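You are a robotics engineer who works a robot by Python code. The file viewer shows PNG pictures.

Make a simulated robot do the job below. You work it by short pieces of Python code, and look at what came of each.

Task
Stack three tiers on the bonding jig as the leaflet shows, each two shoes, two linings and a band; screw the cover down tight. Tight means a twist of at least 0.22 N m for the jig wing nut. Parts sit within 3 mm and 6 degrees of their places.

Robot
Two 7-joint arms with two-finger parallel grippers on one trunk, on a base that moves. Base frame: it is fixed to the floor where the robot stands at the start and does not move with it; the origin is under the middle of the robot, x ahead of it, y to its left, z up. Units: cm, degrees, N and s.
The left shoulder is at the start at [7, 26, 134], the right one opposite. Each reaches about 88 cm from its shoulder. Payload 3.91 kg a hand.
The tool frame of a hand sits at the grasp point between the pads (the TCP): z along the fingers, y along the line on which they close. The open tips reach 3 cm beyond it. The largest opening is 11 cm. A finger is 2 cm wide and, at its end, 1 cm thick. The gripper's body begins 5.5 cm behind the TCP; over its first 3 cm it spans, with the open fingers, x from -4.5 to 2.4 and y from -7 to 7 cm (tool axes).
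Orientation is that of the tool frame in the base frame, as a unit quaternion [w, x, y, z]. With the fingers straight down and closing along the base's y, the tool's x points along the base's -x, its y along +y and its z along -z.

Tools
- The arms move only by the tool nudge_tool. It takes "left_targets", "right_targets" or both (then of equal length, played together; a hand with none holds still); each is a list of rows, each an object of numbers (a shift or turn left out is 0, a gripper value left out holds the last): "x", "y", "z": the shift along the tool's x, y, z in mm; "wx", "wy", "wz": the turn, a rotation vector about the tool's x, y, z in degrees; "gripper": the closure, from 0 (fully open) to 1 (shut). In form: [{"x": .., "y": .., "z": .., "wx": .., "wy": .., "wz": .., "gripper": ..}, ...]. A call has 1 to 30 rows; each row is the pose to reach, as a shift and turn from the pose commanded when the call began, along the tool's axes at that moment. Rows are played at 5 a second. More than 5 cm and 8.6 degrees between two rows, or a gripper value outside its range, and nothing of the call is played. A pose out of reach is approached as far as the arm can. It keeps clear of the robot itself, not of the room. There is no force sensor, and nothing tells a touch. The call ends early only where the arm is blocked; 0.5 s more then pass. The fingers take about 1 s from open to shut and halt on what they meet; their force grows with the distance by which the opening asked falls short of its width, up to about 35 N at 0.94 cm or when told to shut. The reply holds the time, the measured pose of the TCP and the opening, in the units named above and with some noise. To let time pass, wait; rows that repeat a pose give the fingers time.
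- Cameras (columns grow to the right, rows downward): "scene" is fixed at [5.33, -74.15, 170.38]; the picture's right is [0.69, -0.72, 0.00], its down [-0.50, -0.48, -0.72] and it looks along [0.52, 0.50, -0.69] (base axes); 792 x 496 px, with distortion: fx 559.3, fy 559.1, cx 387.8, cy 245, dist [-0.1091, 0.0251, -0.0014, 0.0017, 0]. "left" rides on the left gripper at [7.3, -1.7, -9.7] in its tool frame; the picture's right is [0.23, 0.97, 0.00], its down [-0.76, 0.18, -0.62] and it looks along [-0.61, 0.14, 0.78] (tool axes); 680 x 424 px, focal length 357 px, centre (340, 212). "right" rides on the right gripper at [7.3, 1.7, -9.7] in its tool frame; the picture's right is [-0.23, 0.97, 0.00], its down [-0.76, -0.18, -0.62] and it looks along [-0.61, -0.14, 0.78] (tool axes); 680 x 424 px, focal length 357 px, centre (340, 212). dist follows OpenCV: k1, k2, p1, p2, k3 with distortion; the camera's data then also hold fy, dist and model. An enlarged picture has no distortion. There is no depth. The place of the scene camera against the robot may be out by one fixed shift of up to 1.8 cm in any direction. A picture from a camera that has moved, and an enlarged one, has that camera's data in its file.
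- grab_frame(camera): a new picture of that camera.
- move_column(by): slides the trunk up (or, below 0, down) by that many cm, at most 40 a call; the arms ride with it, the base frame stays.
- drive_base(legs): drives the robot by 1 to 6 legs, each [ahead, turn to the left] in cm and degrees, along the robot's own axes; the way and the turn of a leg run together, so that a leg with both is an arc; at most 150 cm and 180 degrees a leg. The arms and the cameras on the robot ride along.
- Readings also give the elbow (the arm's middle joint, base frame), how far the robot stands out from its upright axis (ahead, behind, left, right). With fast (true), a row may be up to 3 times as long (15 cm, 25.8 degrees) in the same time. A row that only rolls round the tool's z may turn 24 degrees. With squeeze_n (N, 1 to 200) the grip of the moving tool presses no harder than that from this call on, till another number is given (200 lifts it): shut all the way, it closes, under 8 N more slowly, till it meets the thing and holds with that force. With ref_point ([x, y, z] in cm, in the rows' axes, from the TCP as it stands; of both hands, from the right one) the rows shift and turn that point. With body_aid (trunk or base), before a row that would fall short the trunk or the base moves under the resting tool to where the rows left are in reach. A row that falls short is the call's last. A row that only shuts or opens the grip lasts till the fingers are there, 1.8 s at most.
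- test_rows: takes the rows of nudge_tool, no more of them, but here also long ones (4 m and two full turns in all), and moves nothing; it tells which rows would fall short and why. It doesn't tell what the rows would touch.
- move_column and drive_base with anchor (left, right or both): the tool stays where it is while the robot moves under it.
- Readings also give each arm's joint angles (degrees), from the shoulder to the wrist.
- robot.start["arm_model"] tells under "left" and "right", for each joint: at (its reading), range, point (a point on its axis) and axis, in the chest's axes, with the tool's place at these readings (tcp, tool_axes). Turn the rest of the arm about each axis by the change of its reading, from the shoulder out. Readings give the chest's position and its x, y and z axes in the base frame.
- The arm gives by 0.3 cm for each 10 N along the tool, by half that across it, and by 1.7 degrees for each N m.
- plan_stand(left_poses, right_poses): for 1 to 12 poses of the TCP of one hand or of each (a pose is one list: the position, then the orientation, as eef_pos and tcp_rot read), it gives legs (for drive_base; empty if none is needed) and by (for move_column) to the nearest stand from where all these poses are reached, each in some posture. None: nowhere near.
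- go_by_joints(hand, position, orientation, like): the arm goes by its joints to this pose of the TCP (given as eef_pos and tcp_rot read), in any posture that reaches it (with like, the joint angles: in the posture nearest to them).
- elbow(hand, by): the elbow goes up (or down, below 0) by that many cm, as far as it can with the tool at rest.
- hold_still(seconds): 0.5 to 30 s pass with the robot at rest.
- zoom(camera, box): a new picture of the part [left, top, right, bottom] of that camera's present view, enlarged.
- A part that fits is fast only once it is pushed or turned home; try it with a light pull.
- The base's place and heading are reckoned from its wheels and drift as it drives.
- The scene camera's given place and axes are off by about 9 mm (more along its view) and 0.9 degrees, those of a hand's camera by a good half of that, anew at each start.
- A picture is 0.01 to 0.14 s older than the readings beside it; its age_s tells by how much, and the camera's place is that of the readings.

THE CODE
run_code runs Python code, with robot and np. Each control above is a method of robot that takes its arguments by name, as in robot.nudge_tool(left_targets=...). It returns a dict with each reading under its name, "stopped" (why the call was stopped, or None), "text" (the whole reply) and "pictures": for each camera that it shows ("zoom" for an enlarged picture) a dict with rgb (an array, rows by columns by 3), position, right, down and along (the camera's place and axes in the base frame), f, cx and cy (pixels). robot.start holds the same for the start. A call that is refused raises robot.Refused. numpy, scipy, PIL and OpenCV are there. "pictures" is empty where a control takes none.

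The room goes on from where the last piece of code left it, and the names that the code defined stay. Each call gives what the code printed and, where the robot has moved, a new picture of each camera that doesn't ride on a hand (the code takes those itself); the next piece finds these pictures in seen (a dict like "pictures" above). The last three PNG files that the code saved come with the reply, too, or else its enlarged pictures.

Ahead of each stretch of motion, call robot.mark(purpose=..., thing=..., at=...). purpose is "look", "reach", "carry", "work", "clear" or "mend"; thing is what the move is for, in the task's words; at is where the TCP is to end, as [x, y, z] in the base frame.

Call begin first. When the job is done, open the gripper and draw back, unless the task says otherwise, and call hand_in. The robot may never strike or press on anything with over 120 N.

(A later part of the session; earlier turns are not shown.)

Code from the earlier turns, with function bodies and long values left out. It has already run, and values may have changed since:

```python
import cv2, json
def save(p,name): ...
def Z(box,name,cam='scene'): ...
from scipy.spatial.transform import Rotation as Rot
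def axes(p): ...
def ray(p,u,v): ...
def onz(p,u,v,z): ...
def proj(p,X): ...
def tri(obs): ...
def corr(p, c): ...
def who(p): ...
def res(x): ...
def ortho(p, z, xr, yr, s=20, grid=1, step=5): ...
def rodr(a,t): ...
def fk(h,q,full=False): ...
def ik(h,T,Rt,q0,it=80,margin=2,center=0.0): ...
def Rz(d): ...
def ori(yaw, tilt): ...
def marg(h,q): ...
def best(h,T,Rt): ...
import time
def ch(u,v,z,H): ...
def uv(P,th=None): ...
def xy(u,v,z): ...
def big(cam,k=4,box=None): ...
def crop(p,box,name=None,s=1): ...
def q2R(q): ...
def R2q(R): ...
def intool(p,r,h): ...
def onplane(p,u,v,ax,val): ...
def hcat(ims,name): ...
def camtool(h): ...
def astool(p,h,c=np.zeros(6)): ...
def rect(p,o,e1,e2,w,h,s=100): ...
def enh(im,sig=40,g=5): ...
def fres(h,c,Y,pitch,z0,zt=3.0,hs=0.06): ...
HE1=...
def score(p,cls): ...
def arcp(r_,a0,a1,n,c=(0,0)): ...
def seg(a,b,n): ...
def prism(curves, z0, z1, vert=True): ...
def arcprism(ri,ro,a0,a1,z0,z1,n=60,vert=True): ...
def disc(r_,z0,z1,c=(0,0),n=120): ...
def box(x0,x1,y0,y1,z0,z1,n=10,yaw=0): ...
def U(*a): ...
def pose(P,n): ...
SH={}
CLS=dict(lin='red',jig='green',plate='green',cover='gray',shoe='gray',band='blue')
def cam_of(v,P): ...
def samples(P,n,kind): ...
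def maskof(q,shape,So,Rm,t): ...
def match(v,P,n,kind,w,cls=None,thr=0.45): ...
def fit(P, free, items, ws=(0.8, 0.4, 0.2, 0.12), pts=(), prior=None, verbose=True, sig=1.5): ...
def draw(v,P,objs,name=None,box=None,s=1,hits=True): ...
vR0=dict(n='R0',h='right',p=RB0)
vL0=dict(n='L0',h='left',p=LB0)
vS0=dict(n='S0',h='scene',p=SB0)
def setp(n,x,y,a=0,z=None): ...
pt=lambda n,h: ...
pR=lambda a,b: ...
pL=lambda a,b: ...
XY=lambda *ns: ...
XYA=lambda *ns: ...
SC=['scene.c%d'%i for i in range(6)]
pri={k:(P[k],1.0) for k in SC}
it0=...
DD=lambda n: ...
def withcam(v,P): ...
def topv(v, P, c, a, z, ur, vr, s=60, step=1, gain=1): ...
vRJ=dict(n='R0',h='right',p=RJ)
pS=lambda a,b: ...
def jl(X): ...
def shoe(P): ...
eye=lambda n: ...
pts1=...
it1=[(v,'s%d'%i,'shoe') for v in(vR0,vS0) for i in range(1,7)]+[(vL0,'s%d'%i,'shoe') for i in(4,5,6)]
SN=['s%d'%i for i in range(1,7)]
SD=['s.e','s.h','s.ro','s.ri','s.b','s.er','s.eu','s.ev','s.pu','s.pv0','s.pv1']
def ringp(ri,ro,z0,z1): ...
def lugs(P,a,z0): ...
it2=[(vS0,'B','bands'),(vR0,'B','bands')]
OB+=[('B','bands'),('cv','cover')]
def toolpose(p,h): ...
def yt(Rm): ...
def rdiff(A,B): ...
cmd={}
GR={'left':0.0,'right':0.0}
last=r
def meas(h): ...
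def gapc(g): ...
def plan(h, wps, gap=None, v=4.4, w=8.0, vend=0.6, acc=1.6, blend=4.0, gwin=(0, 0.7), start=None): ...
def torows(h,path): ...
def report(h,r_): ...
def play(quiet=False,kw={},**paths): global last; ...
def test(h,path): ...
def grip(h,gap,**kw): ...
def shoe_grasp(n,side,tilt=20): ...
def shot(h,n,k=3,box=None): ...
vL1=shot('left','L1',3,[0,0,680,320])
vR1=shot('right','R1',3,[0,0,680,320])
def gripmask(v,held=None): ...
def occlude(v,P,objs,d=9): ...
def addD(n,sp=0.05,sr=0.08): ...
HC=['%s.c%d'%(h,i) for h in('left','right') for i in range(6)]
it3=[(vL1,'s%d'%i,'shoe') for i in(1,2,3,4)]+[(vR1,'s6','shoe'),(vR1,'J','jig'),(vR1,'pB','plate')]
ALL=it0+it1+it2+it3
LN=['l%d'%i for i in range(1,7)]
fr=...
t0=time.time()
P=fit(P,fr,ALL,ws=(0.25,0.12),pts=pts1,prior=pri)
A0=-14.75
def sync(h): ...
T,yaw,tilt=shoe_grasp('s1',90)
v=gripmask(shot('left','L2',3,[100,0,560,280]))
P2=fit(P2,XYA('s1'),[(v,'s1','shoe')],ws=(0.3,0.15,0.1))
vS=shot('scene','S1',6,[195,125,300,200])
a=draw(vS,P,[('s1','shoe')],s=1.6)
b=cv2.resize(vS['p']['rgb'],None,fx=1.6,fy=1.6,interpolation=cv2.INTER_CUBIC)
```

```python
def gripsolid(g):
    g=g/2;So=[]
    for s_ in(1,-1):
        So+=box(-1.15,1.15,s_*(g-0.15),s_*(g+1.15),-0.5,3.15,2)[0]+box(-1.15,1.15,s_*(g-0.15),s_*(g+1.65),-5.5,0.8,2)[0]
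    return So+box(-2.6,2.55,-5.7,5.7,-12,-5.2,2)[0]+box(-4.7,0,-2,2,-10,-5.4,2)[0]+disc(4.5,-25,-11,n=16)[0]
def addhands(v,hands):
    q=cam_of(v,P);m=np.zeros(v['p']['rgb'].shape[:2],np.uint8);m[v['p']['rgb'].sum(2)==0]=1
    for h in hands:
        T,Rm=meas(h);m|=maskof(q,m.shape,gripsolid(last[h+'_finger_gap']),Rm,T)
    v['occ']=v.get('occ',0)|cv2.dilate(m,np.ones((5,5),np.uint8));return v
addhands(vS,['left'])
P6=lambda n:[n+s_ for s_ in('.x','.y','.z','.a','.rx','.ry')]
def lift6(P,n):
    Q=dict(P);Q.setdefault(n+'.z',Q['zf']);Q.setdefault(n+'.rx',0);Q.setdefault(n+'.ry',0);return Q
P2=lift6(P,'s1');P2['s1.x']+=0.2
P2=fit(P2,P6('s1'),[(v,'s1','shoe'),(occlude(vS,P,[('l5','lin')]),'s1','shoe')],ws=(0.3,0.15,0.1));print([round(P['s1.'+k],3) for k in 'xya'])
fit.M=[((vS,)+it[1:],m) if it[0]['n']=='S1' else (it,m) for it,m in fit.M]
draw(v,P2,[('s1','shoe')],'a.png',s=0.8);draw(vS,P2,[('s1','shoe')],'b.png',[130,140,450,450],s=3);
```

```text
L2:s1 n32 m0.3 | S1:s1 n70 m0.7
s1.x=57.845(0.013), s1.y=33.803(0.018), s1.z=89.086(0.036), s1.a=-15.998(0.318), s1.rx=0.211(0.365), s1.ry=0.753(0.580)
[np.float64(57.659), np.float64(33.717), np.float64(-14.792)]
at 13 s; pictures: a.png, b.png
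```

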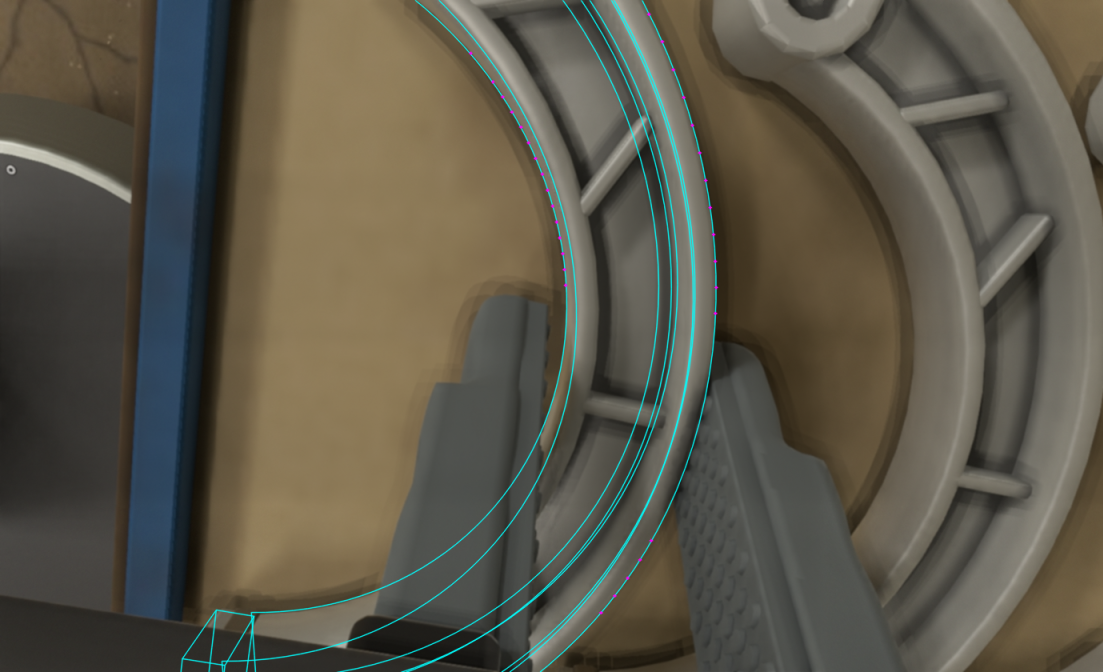

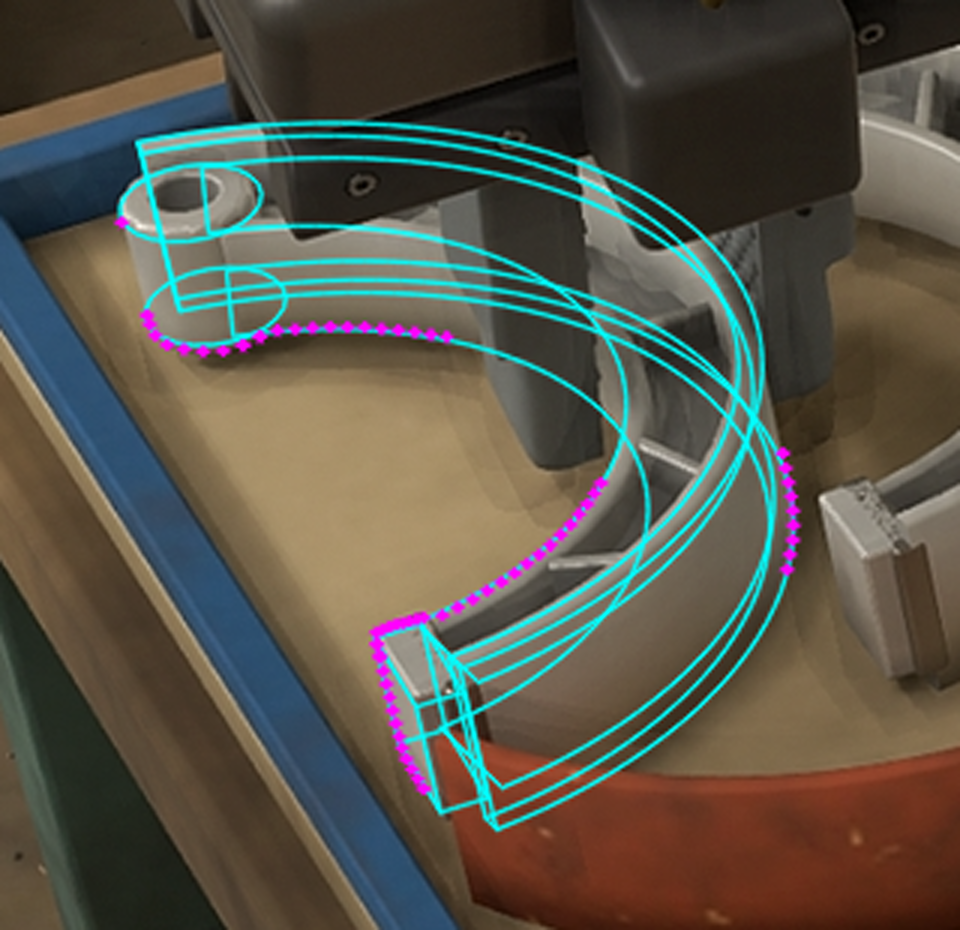

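```python
HELD={}
def sethold(h,Q,n,kind,level=True,T=None):
    Tt,Rt=T or meas(h);Rm,t=pose(Q,n)
    if level:Rm=Rz(Q[n+'.a']);t=np.array([t[0],t[1],Q[n+'.z'] if level=='z' else Q['zf']])
    HELD[h]=dict(n=n,kind=kind,R=Rt.T@Rm,t=Rt.T@(t-Tt))
def wp(h,x,y,z,a,near):
    # tool waypoint that puts the held part level at x,y,z,a
    H=HELD[h];Rt=Rz(a)@H['R'].T;T=np.array([x,y,z])-Rt@H['t'];yw,tl,_=yt(Rt);yw+=360*np.round((near-yw)/360)
    return (T,yw,tl,rdiff(Rt,ori(yw,tl)))
def jxy(u=0,v=0): return (np.array([P['J.x'],P['J.y'],0])+Rz(A0)@[u,v,0])[:2]
def gpts(g):
    o=[]
    for s_ in(1,-1):o+=[(x,s_*(g/2+y),z) for x in(-1,1) for y in(0,1) for z in(3,1.5)]+[(x,s_*(g/2+y),z) for x in(-1,1) for y in(0,1.5) for z in(0,-2,-4)]
    o+=[(x,y,z) for x in np.linspace(-2.4,2.4,9) for y in np.linspace(-5.5,5.5,15) for z in(-5.3,-7,-8.5)]+[(-4.6,y,z) for y in(-1.8,0,1.8) for z in(-5.5,-8)]
    return np.array(o,float)
def clear(h,path,g=None,top=92.0):
    # least distance of hand / held part to the post, and the lowest height of both along the way
    out=[];J=np.array([P['J.x'],P['J.y']]);cam=np.array([(x,y+camtool(h)[0][1],z) for x in(5.5,9.5) for y in(-2.2,2.2) for z in(-8,-12)])
    for T,Rm,_,gg in path:
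        G_=np.vstack([gpts(g if g is not None else 11*(1-(GR[h] if gg is None else gg))),cam])@Rm.T+T;row=[]
        sets=[G_]
        if h in HELD:
            H=HELD[h];sets.append((np.vstack(SH[H['kind']](P)[1])@H['R'].T+H['t'])@Rm.T+T)
        for X in sets:
            rr=np.linalg.norm(X[:,:2]-J,axis=1);d=np.minimum(np.hypot(np.maximum(rr-0.42,0),np.maximum(X[:,2]-103.6,0)),np.hypot(np.maximum(rr-1.15,0),np.maximum(X[:,2]-100.3,0)))
            row+=[d.min(),X[:,2].min()]
        out.append(row)
    out=np.array(out);print('hand-post',out[:,0].round(1).tolist())
    if out.shape[1]>2:print('part-post',out[:,2].round(1).tolist());print('part z',out[:,3].round(1).tolist())
    else:print('hand z',out[:,1].round(1).tolist())
sync('left');sethold('left',P2,'s1','shoe');print(HELD['left'])
ZP=[P['zf']+1.5]
c=cmd['left'];x0,y0=P2['s1.x'],P2['s1.y'];a0=P2['s1.a'];zf=P['zf']
W=[wp('left',x0,y0,zf+5,a0,75),(np.array([62,25,109.5]),-5,20),wp('left',*jxy(),106,A0-150,-75),wp('left',*jxy(),ZP[0]+7,A0-180,-105),wp('left',*jxy(),ZP[0]+2.6,A0-180,-105)]
path=plan('left',W,w=8.3,blend=3);clear('left',path,2.3);test('left',path)
```

```text
{'n': 's1', 'kind': 'shoe', 'R': array([[-0.02,  0.94,  0.34],
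       [ 1.  ,  0.02, -0.  ],
       [-0.01,  0.34, -0.94]]), 't': array([-0.61, -6.23,  3.89])}
hand-post [16.1, 16.3, 16.4, 15.8, 15.3, 14.9, 14.8, 15.0, 15.5, 16.2, 16.0, 14.5, 12.3, 10.2, 8.5, 7.3, 6.3, 5.0, 4.6, 4.4, 3.5, 3.1, 2.9, 2.2, 0.5, 0.4]
part-post [19.2, 19.2, 19.3, 19.3, 19.2, 18.9, 18.6, 18.2, 17.7, 17.3, 16.8, 15.3, 12.7, 10.0, 7.3, 4.6, 2.5, 2.5, 3.7, 5.2, 4.8, 4.2, 4.1, 4.2, 4.2, 4.2]
part z [90.7, 93.8, 95.5, 96.7, 97.9, 99.1, 100.3, 101.4, 102.6, 103.8, 105.0, 105.6, 105.7, 105.7, 105.8, 105.8, 105.9, 105.9, 106.0, 105.4, 103.3, 100.9, 98.9, 96.3, 94.2, 93.2]
26 rows: every row is in reach
at 13 s; pictures: scene
```

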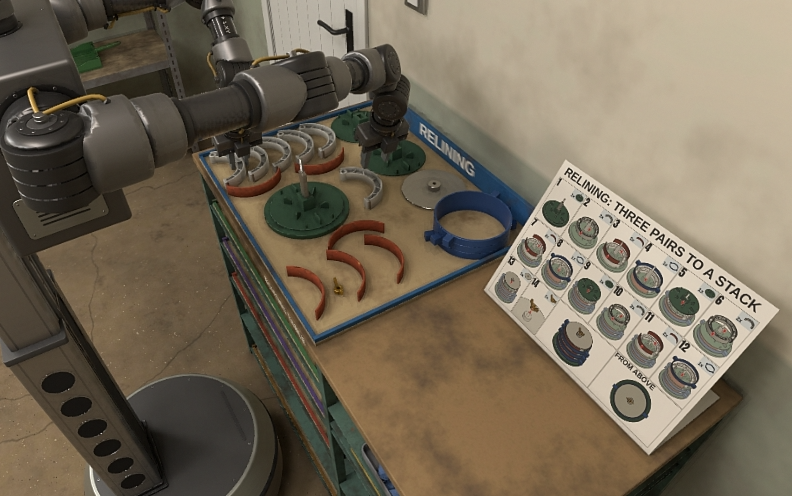

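```python
W[-1]=wp('left',*jxy(),ZP[0]+3.6,A0-180,-105);W[-2]=wp('left',*jxy(),ZP[0]+8,A0-180,-105)
robot.mark(purpose='carry',thing='shoe',at=list(wp('left',*jxy(),ZP[0],A0-180,-105)[0]))
play(left=plan('left',W,w=8.3,blend=3))
def heldpose(Q,h,T=None):
    H=HELD[h];Tt,Rt=T or meas(h);Rm=Rt@H['R'];t=Tt+Rt@H['t'];n=H['n'];Q=dict(Q)
    zax=Rm[:,2];w_=np.cross([0,0,1],zax);w_=w_/max(np.linalg.norm(w_),1e-12)*np.arccos(np.clip(zax[2],-1,1));E=Rot.from_rotvec(w_).as_matrix().T@Rm
    Q.update({n+'.x':t[0],n+'.y':t[1],n+'.z':t[2],n+'.rx':np.degrees(w_[0]),n+'.ry':np.degrees(w_[1]),n+'.a':np.degrees(np.arctan2(E[1,0],E[0,0]))});return Q
def jigd(P,z=1.5):
    o=[box(-1.35,1.35,-1.8,1.8,z,z+2.95,4),disc(P['p.R'],z-0.2,z)]
    for k in(0,180):
        o.append(box(-0.21,0.21,5.0,7.6,z,z+1.2,4,k))
        for s_ in(1,-1):o+=[box(3.3,5.26,-0.22,0.22,z,z+1.5,4,k+42*s_),box(7.5,7.87,-0.15,0.15,z,z+0.9,3,k+65.2*s_)]
    return U(*o)
SH['jigd']=jigd;SH['post']=lambda P:U(box(-0.48,0.48,-0.97,0.97,4.5,10.6,4),disc(0.37,11.2,P['tip.h'],n=20))
v=gripmask(shot('left','L3',3,[0,0,680,320]));vS=addhands(shot('scene','S2',6,[255,140,365,245]),['left','right'])
P2=heldpose(P,'left');fit.M=[]
draw(v,P2,[('s1','shoe'),('J','jig'),('J','jigd'),('J','post')],'a.png',s=0.8);draw(vS,P2,[('s1','shoe'),('J','jig')],'b.png',s=1.5);
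```

```text
left t 19.0 stopped None cmd [59.14  9.19 98.01] cam-cmd [-0.04 -0.05  0.05] [0.07 0.55 0.32] eef-cmd [0.04 0.02 0.09] [-0.    0.59  0.19] gap 2.31 q [92.2, 10.4, -118.7, 108.7, -42.1, -8.0, -86.2] chestz 134.25
at 19 s; pictures: scene, a.png, b.png
```

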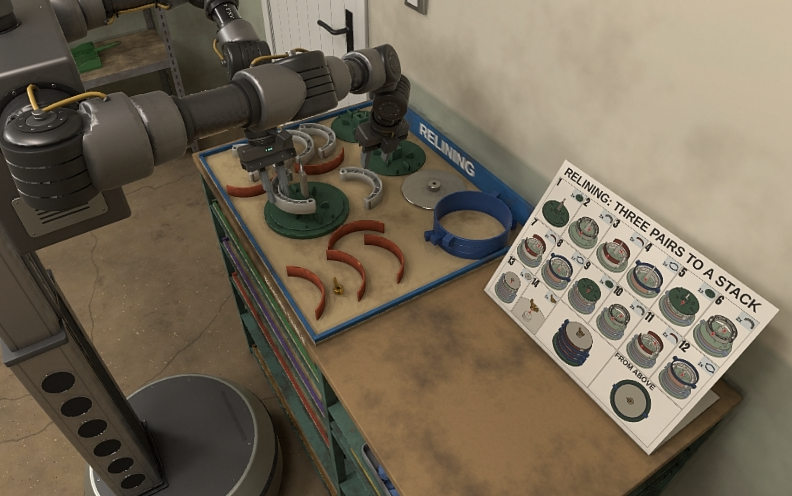

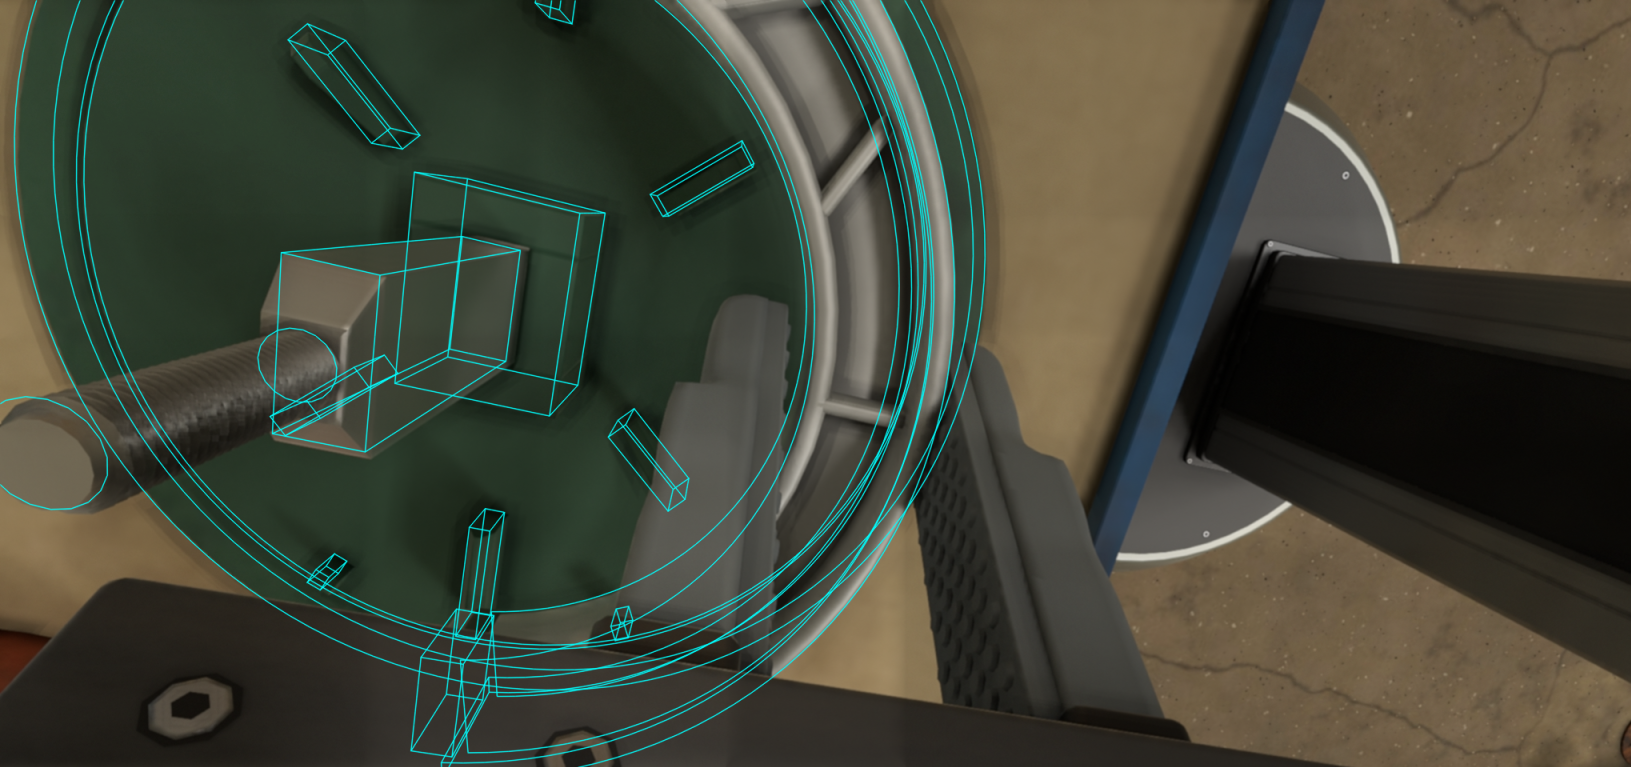

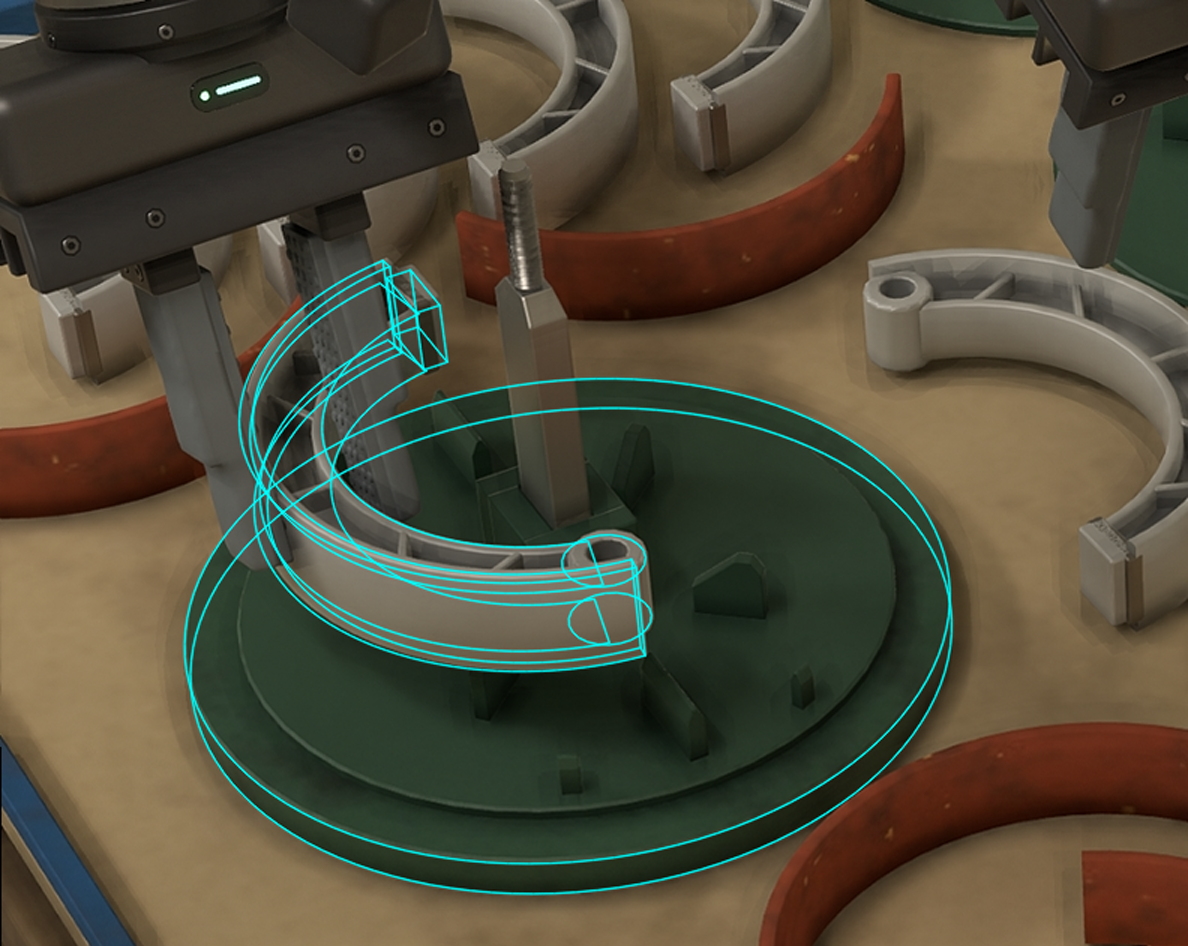

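```python
addD('L3');vL3=occlude(v,P2,[('s1','shoe')])
ALL+=[(vL3,'J','jig')]
P=fit(P,fr+DD('L3'),ALL,ws=(0.15,0.1),pts=pts1,prior=pri,verbose=False)
print({k:round(P[k],3) for k in ['J.x','J.y','zf','j.R']+HC+DD('L3')})
def noD(v): w=dict(v);w['n']=v['n']+'_';return w
def rel(Q,n):
    d=Rz(-A0)@[Q[n+'.x']-Q['J.x'],Q[n+'.y']-Q['J.y'],0];w_=Rz(-A0)@[Q.get(n+'.rx',0),Q.get(n+'.ry',0),0]
    print(n,'u,v=',d[:2].round(3).tolist(),'z=%.2f'%(Q.get(n+'.z',Q['zf'])-Q['zf']),'a=%.2f'%((Q.get(n+'.a',0)-A0+90)%180-90),'tilt about u,v=',w_[:2].round(2).tolist())
P2=heldpose(P,'left');rel(P2,'s1')
P2=fit(P2,P6('s1'),[(v,'s1','shoe'),(vS,'s1','shoe')],ws=(0.2,0.1));rel(P2,'s1')
draw(vS,P2,[],'b.png',[130,140,480,480],s=3);
```

```text
{'J.x': np.float64(64.999), 'J.y': np.float64(6.981), 'zf': np.float64(89.047), 'j.R': np.float64(9.792), 'left.c0': np.float64(-0.583), 'left.c1': np.float64(0.154), 'left.c2': np.float64(0.489), 'left.c3': np.float64(-0.104), 'left.c4': np.float64(0.032), 'left.c5': np.float64(-0.116), 'right.c0': np.float64(-0.036), 'right.c1': np.float64(0.343), 'right.c2': np.float64(-0.367), 'right.c3': np.float64(-0.089), 'right.c4': np.float64(0.071), 'right.c5': np.float64(0.122), 'L3.d0': np.float64(0.012), 'L3.d1': np.float64(-0.011), 'L3.d2': np.float64(0.014), 'L3.d3': np.float64(-0.008), 'L3.d4': np.float64(-0.012), 'L3.d5': np.float64(-0.002)}
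s1 u,v= [-0.049, -0.03] z=5.10 a=0.32 tilt about u,v= [-0.07, 0.55]
L3:s1 n5 m0.2 | S2:s1 n32 m0.4
s1.x=64.942(0.141), s1.y=7.077(0.384), s1.z=93.933(0.544), s1.a=164.181(2.451), s1.rx=2.830(3.757), s1.ry=-1.854(3.485)
s1 u,v= [-0.08, 0.078] z=4.89 a=-1.07 tilt about u,v= [3.21, -1.07]
at 19 s; pictures: b.png
```

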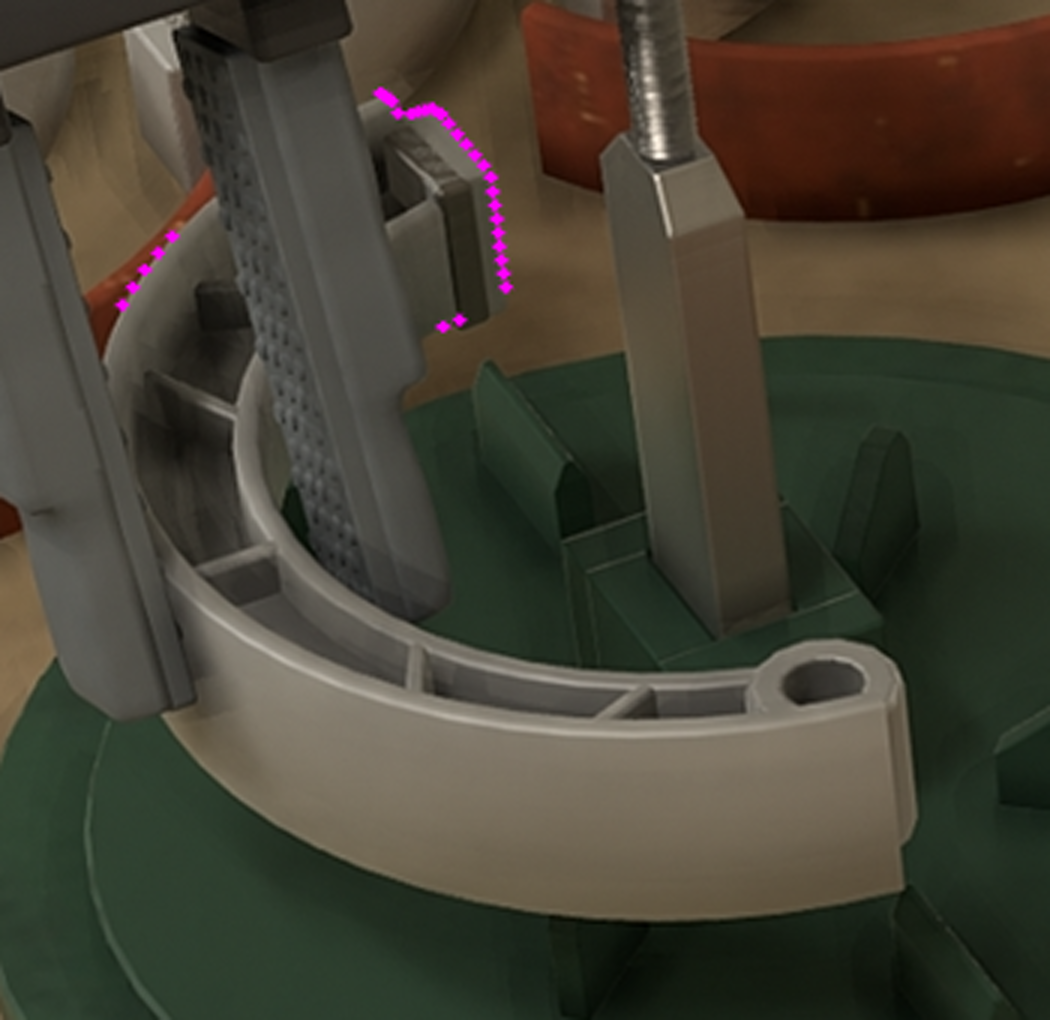

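```python
_score=score
def score(p,cls):
    if cls[0]=='-':
        k='_s'+cls
        if k not in p:p[k]=-_score(p,cls[1:])
        return p[k]
    return _score(p,cls)
P2=heldpose(P,'left')
shoeit=lambda n,*vs:[(w,n,'shoe',c) for w in vs for c in('gray','-green')]
P2=fit(P2,P6('s1'),shoeit('s1',v,vS),ws=(0.2,0.1));rel(P2,'s1')
draw(vS,P2,[],'b.png',[130,140,480,480],s=2);
```

```text
L3:s1 n5 m0.5 | L3:s1 n11 m0.4 | S2:s1 n31 m0.5 | S2:s1 n66 m0.6
s1.x=64.999(0.017), s1.y=6.924(0.018), s1.z=94.280(0.039), s1.a=165.751(0.227), s1.rx=0.636(0.356), s1.ry=-0.234(0.609)
s1 u,v= [0.014, -0.056] z=5.23 a=0.50 tilt about u,v= [0.67, -0.06]
at 19 s; pictures: b.png
```

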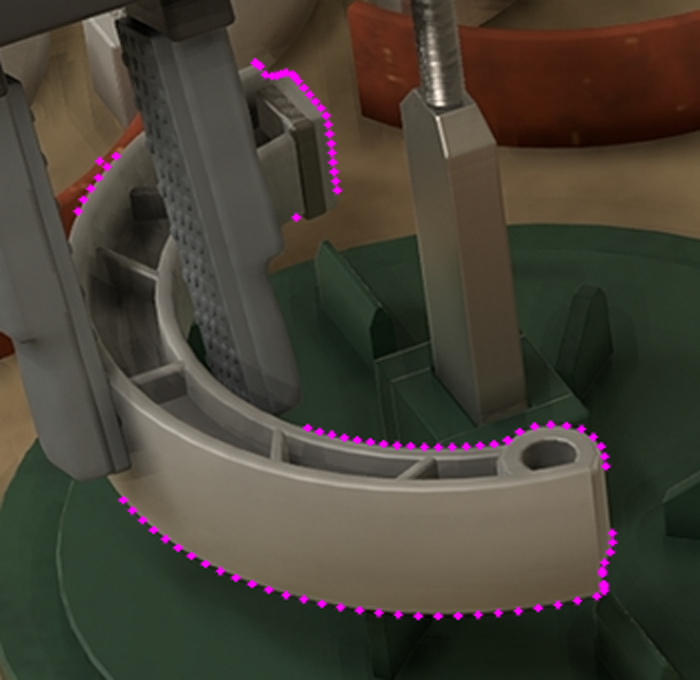

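```python
def hpri(Q,n,sp=0.06,sr=0.5): return {k:(Q[k],sp if k[-2:] in('.x','.y','.z') else sr) for k in P6(n)}
def sethold6(h,Q,n,kind):
    Tt,Rt=meas(h);Rm,t=pose(Q,n);HELD[h]=dict(n=n,kind=kind,R=Rt.T@Rm,t=Rt.T@(t-Tt))
P2=heldpose(P,'left');P2=fit(P2,P6('s1'),shoeit('s1',v,vS),ws=(0.2,0.1),prior=hpri(P2,'s1'),verbose=False);rel(P2,'s1')
sync('left');sethold6('left',P2,'s1','shoe');ZP=[P['zf']+1.5]
W=[wp('left',*jxy(0.02),ZP[0]+2.4,A0-180,-105),wp('left',*jxy(0.03),ZP[0]+0.02,A0-180,-105)]
path=plan('left',W,v=1.0,w=2,vend=0.35,blend=0.5);print(len(path))
play(left=path)
v=gripmask(shot('left','L4',3,[0,0,500,300]));vS=addhands(shot('scene','S3',6,[255,150,365,245]),['left'])
P2=heldpose(P,'left');rel(P2,'s1')
P2=fit(P2,P6('s1'),shoeit('s1',v,vS),ws=(0.2,0.1),prior=hpri(P2,'s1',0.2,2),verbose=False);rel(P2,'s1')
crop(v['p'],[0,0,2000,2000],'a.png',0.8);crop(vS['p'],[0,0,2000,2000],'b.png',1.5);
```

```text
s1 u,v= [-0.011, -0.052] z=5.16 a=0.43 tilt about u,v= [0.35, 0.57]
4
left t 20.3 stopped None cmd [59.14  9.26 94.35] cam-cmd [ 0.13 -0.08  0.02] [-0.01 -0.38 -0.23] eef-cmd [ 0.11 -0.    0.1 ] [-0.05 -0.36 -0.2 ] gap 2.31 q [89.0, 9.7, -121.6, 105.9, -38.7, -10.2, -90.0] chestz 133.85
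s1 u,v= [0.192, -0.061] z=1.58 a=-0.23 tilt about u,v= [0.09, -0.37]
s1 u,v= [0.177, -0.013] z=1.61 a=-0.44 tilt about u,v= [-0.48, -1.51]
at 20 s; pictures: scene, a.png, b.png
```

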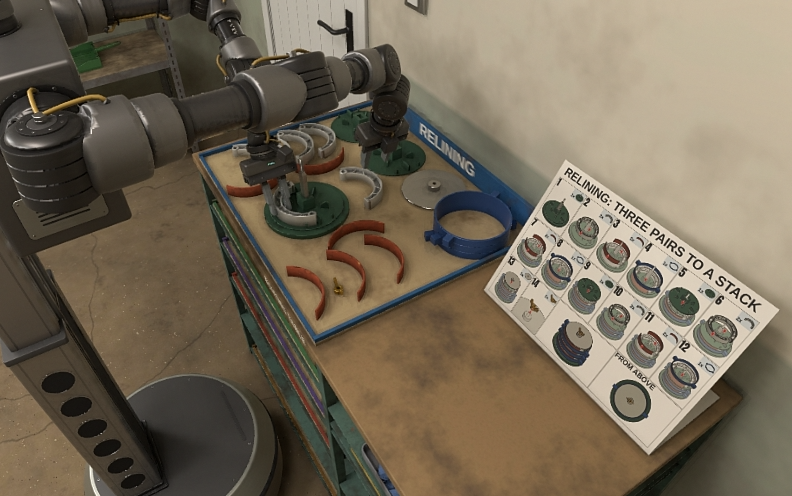

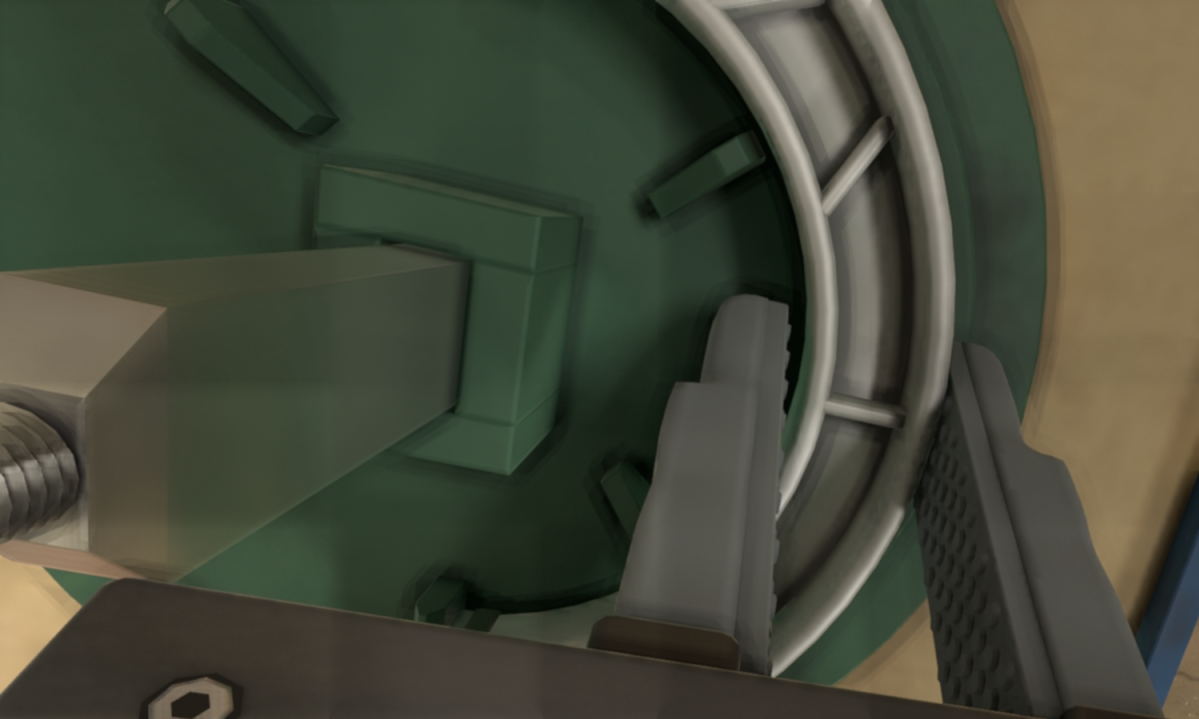

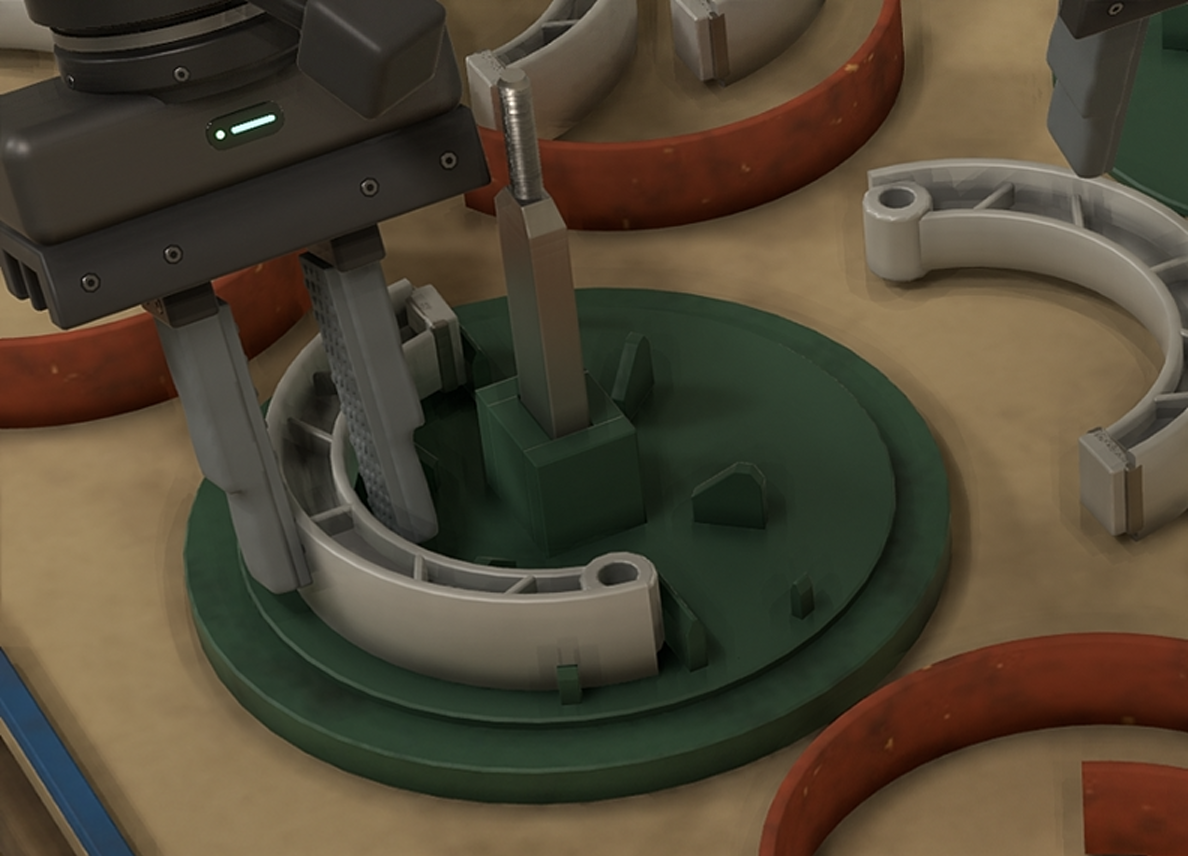

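```python
def jigcheck(Q,vs,objs,show=True):
    Q2=fit(Q,XY('J'),[(occlude(w,Q,objs),'J','jig') for w in vs],ws=(0.25,0.12),verbose=False)
    if show:print('jig seen at',(Rz(-A0)@[Q2['J.x']-P['J.x'],Q2['J.y']-P['J.y'],0])[:2].round(3).tolist(),[len(m[0]) for _,m in fit.M])
    return Q2
jigcheck(P2,[vS],[('s1','shoe')]);jigcheck(P2,[v],[('s1','shoe')])
fit.M=[]
a=draw(v,P2,[('s1','shoe'),('J','jigd'),('J','jig')],box=[450,0,1400,850],s=1)
save(a,'a.png');crop(vS['p'],[340,340,520,490],'b.png',5);
```

```text
jig seen at [0.008, 0.018] [95]
jig seen at [0.14, 0.01] [13]
at 20 s; pictures: a.png, b.png
```

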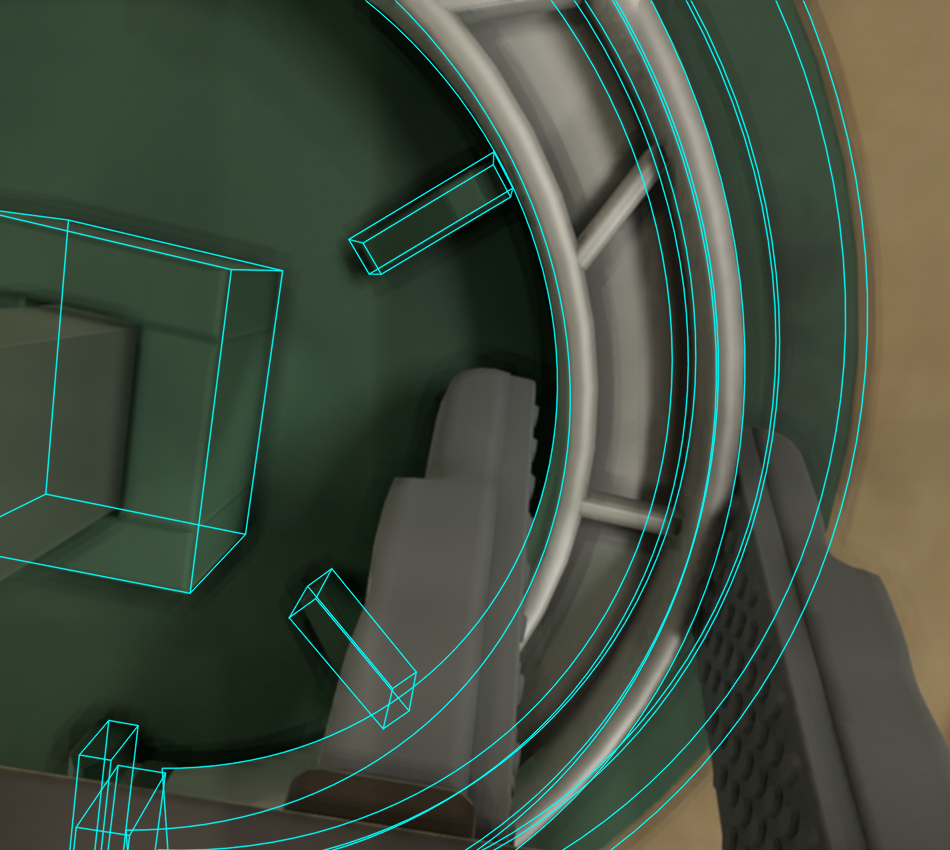

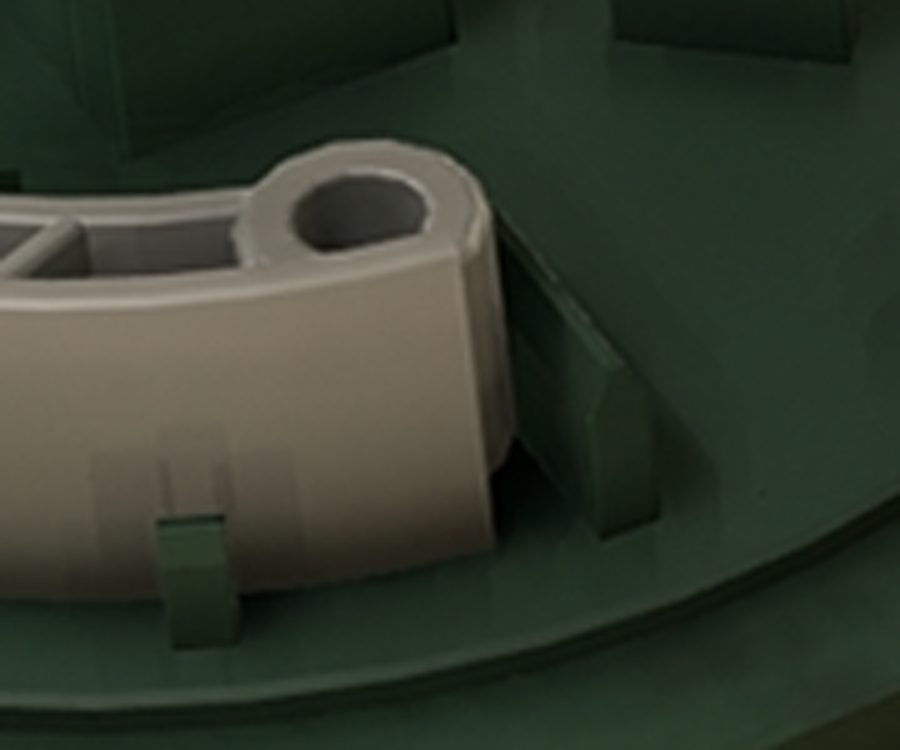

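```python
P.update({'q.u':0.53,'q.v':1.0,'q.h':10.6,'q.r':0.4})
SH['post']=lambda P:U(box(-P['q.u'],P['q.u'],-P['q.v'],P['q.v'],4.5,P['q.h'],8),disc(P['q.r'],11.2,P['tip.h']-0.08,n=24));CLS['post']='-green'
def postedges(P):
    So,E=SH['post'](P);E=[e for e in E if np.ptp(e[:,2])>1];return So,[seg(e[0],e[-1],30) for e in E]
SH['postv']=postedges;CLS['postv']='-green'
vRJ['gap']=11;gripmask(vRJ);vRJ['piv']=vR0['piv']
P=fit(P,['q.u','q.v','J.a'],[(vL3,'J','postv'),(vRJ,'J','postv'),(vS0,'J','postv'),(vR1,'J','postv')],ws=(0.2,0.1))
P['J.a']=A0
P2=heldpose(P,'left');P3=fit(P2,P6('s1'),shoeit('s1',vS),ws=(0.2,0.1),prior=hpri(P2,'s1',0.15,0.5),verbose=False);rel(P3,'s1')
addD('L4',0.15,0.3);P3.update({k:0 for k in DD('L4')});vo=occlude(v,P2,[('s1','shoe')])
P3=fit(P3,DD('L4'),[(vo,'J','jig'),(vo,'J','postv')],ws=(0.25,0.12),prior=pri)
draw(vo,P3,[('J','jigd'),('J','jig'),('J','post')],'a.png',s=0.9);
```

```text
L3:J n17 m1.4 | R0:J n35 m0.3 | S0:J n32 m0.2 | R1:J n1 m3.7
q.u=0.456(0.025), q.v=1.026(0.012), J.a=-10.444(1.360)
s1 u,v= [0.096, -0.015] z=1.65 a=-0.18 tilt about u,v= [0.23, -0.6]
L4:J n13 m0.3 | L4:J n8 m0.1
L4.d0=-0.111(0.055), L4.d1=-0.003(0.033), L4.d2=0.056(0.128), L4.d3=0.097(0.164), L4.d4=0.046(0.294), L4.d5=-0.019(0.293)
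at 20 s; pictures: a.png
```

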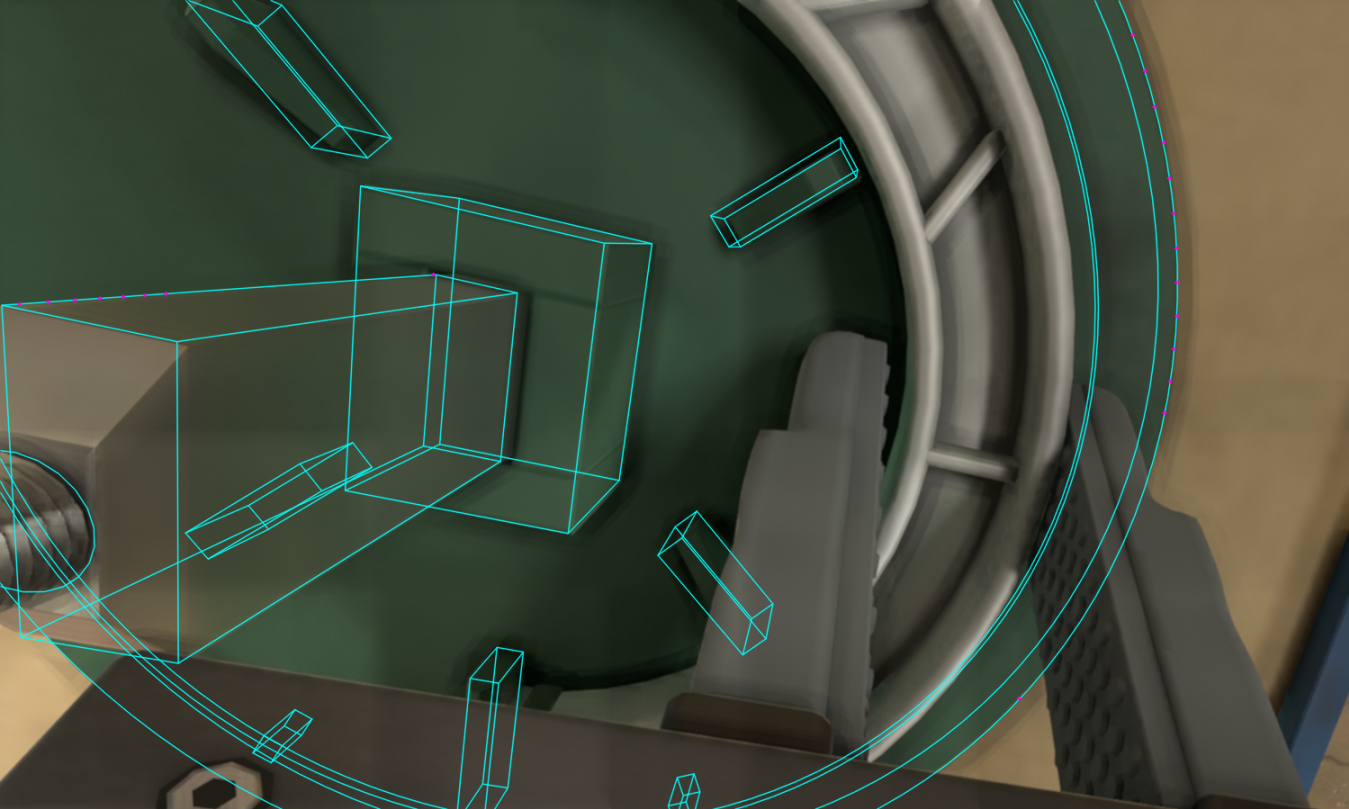

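```python
def shoe_grasp(n,side,tilt=20):
    Rm,t=pose(P,n);yaw=P[n+'.a']+side;Rt=ori(yaw,tilt)
    return t+Rm@[6.27,0,1.88]-Rt[:,2]*(3-0.88/np.cos(np.radians(tilt)))-Rz(yaw)@[0.1*tilt/20,0,0],yaw,tilt
def lin_grasp(n,side,depth=0.6):
    Rm,t=pose(P,n);return t+Rm@[7.63,0,P['l.h']-depth+3],P[n+'.a']+side,0
robot.mark(purpose='clear',thing='shoe',at=list(cmd['left']['T']+[0,0,6]))
grip('left',3.7);HELD.pop('left')
T5,y5,_=lin_grasp('l5',90);c=cmd['left']
pl=plan('left',[(c['T']+[0,0,6.5],c['yaw'],20),(T5+[-0.5,-1,7.5],y5-25,4),(T5+[0,0,3],y5,0)],gap=2.4,gwin=(0.5,0.9),blend=3);clear('left',pl);test('left',pl)
TR,yr,_=shoe_grasp('s6',90);pr=plan('right',[(TR,yr,20)],v=2.5)
```

```text
left t 21.1 stopped None cmd [59.14  9.26 94.35] cam-cmd [ 0.15 -0.08 -0.02] [ 0.01 -0.25 -0.15] eef-cmd [ 0.16 -0.05  0.03] [-0.05 -0.36 -0.2 ] gap 3.71 q [88.9, 9.7, -121.6, 105.8, -38.7, -10.2, -90.1] chestz 133.84
hand-post [0.4, 1.1, 2.1, 2.5, 3.5, 4.8, 6.2, 7.3, 7.4, 7.9, 8.6, 7.9, 7.3, 7.1, 6.8, 6.6]
hand z [92.7, 95.6, 97.8, 97.8, 97.9, 98.0, 98.1, 98.2, 98.3, 98.4, 98.2, 97.0, 95.9, 95.0, 94.4, 94.1]
16 rows: every row is in reach
at 21 s; pictures: scene
```

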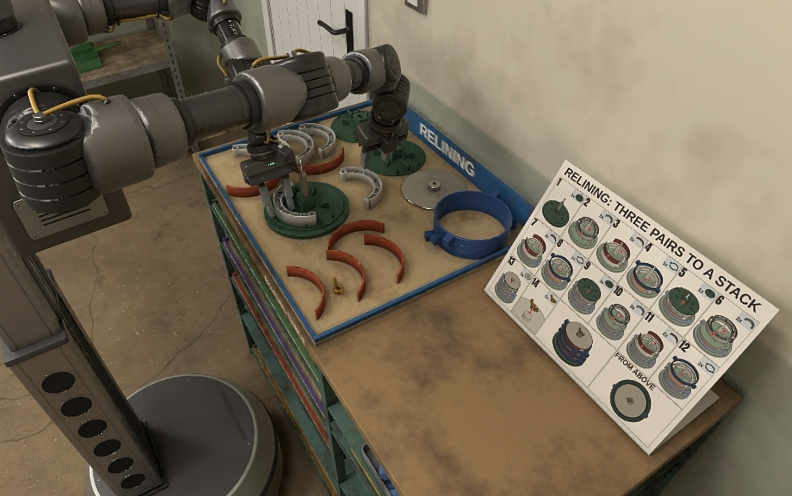

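```python
v=gripmask(shot('left','L5',3,[0,0,500,300]));addD('L5',0.15,0.3);P3.update({k:0 for k in DD('L5')});vo=occlude(v,P2,[('s1','shoe')])
P3=fit(P3,DD('L5'),[(vo,'J','jig'),(vo,'J','postv')],ws=(0.25,0.12),prior=pri)
robot.mark(purpose='reach',thing='shoe',at=list(TR))
cr=cmd['right'];pr=[(cr['T'],cr['R'],cr['yaw'],None)]*(len(pl)-len(pr))+pr
play(left=pl,right=pr)
grip('right',0)
vS=addhands(shot('scene','S4',6,[255,140,400,245]),['left','right'])
P3=lift6(P,'s1');P3.update({'s1.x':P['J.x'],'s1.y':P['J.y'],'s1.z':P['zf']+1.55,'s1.a':A0+180})
P3=fit(P3,P6('s1'),shoeit('s1',vS),ws=(0.3,0.15,0.1),prior={'s1.rx':(0,0.2),'s1.ry':(0,0.2)});rel(P3,'s1')
vr=gripmask(shot('right','R2',3,[0,0,560,300]));vl=gripmask(shot('left','L6',3,[0,0,680,300]))
draw(vS,P3,[('s6','shoe')],'a.png',s=1.3);draw(vr,P3,[('s6','shoe'),('J','jig')],'b.png',s=0.7);draw(vl,P3,[('s1','shoe'),('J','jig'),('l5','lin')],'c.png',s=0.7);
```

```text
L5:J n14 m0.3 | L5:J n8 m0.2
L5.d0=-0.082(0.043), L5.d1=-0.006(0.032), L5.d2=0.045(0.097), L5.d3=0.107(0.123), L5.d4=0.055(0.287), L5.d5=-0.017(0.293)
left t 24.8 stopped None cmd [61.37 19.85 97.1 ] cam-cmd [ 0.27  0.   -0.02] [-0.22 -0.54 -0.13] eef-cmd [ 0.14  0.1  -0.03] [-0.3  -0.54 -0.15] gap 2.42 q [94.6, 12.8, -120.0, 113.3, -61.3, -7.4, 6.3] chestz 133.74
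right t 24.8 stopped None cmd [82.11  1.66 92.87] cam-cmd [-0.01 -0.07 -0.02] [ 0.03  0.01 -0.02] eef-cmd [-0.03  0.1  -0.13] [ 0.1  -0.04  0.15] gap 4.49 q [78.6, -12.0, -130.5, 20.8, -43.5, 42.7, -123.4] chestz 133.74
right t 26.7 stopped None cmd [82.11  1.66 92.87] cam-cmd [-0.   -0.12 -0.03] [ 0.   -0.02 -0.05] eef-cmd [-0.02  0.05 -0.14] [ 0.12 -0.03  0.06] gap 2.36 q [78.7, -11.9, -130.2, 21.1, -43.6, 42.3, -123.6] chestz 133.74
S4:s1 n32 m0.4 | S4:s1 n112 m0.3
s1.x=64.762(0.179), s1.y=6.482(0.278), s1.z=91.063(0.262), s1.a=164.997(0.231), s1.rx=-0.029(0.172), s1.ry=-0.020(0.188)
s1 u,v= [-0.102, -0.543] z=2.02 a=-0.25 tilt about u,v= [-0.02, -0.03]
at 27 s; pictures: scene, a.png, b.png, c.png
```

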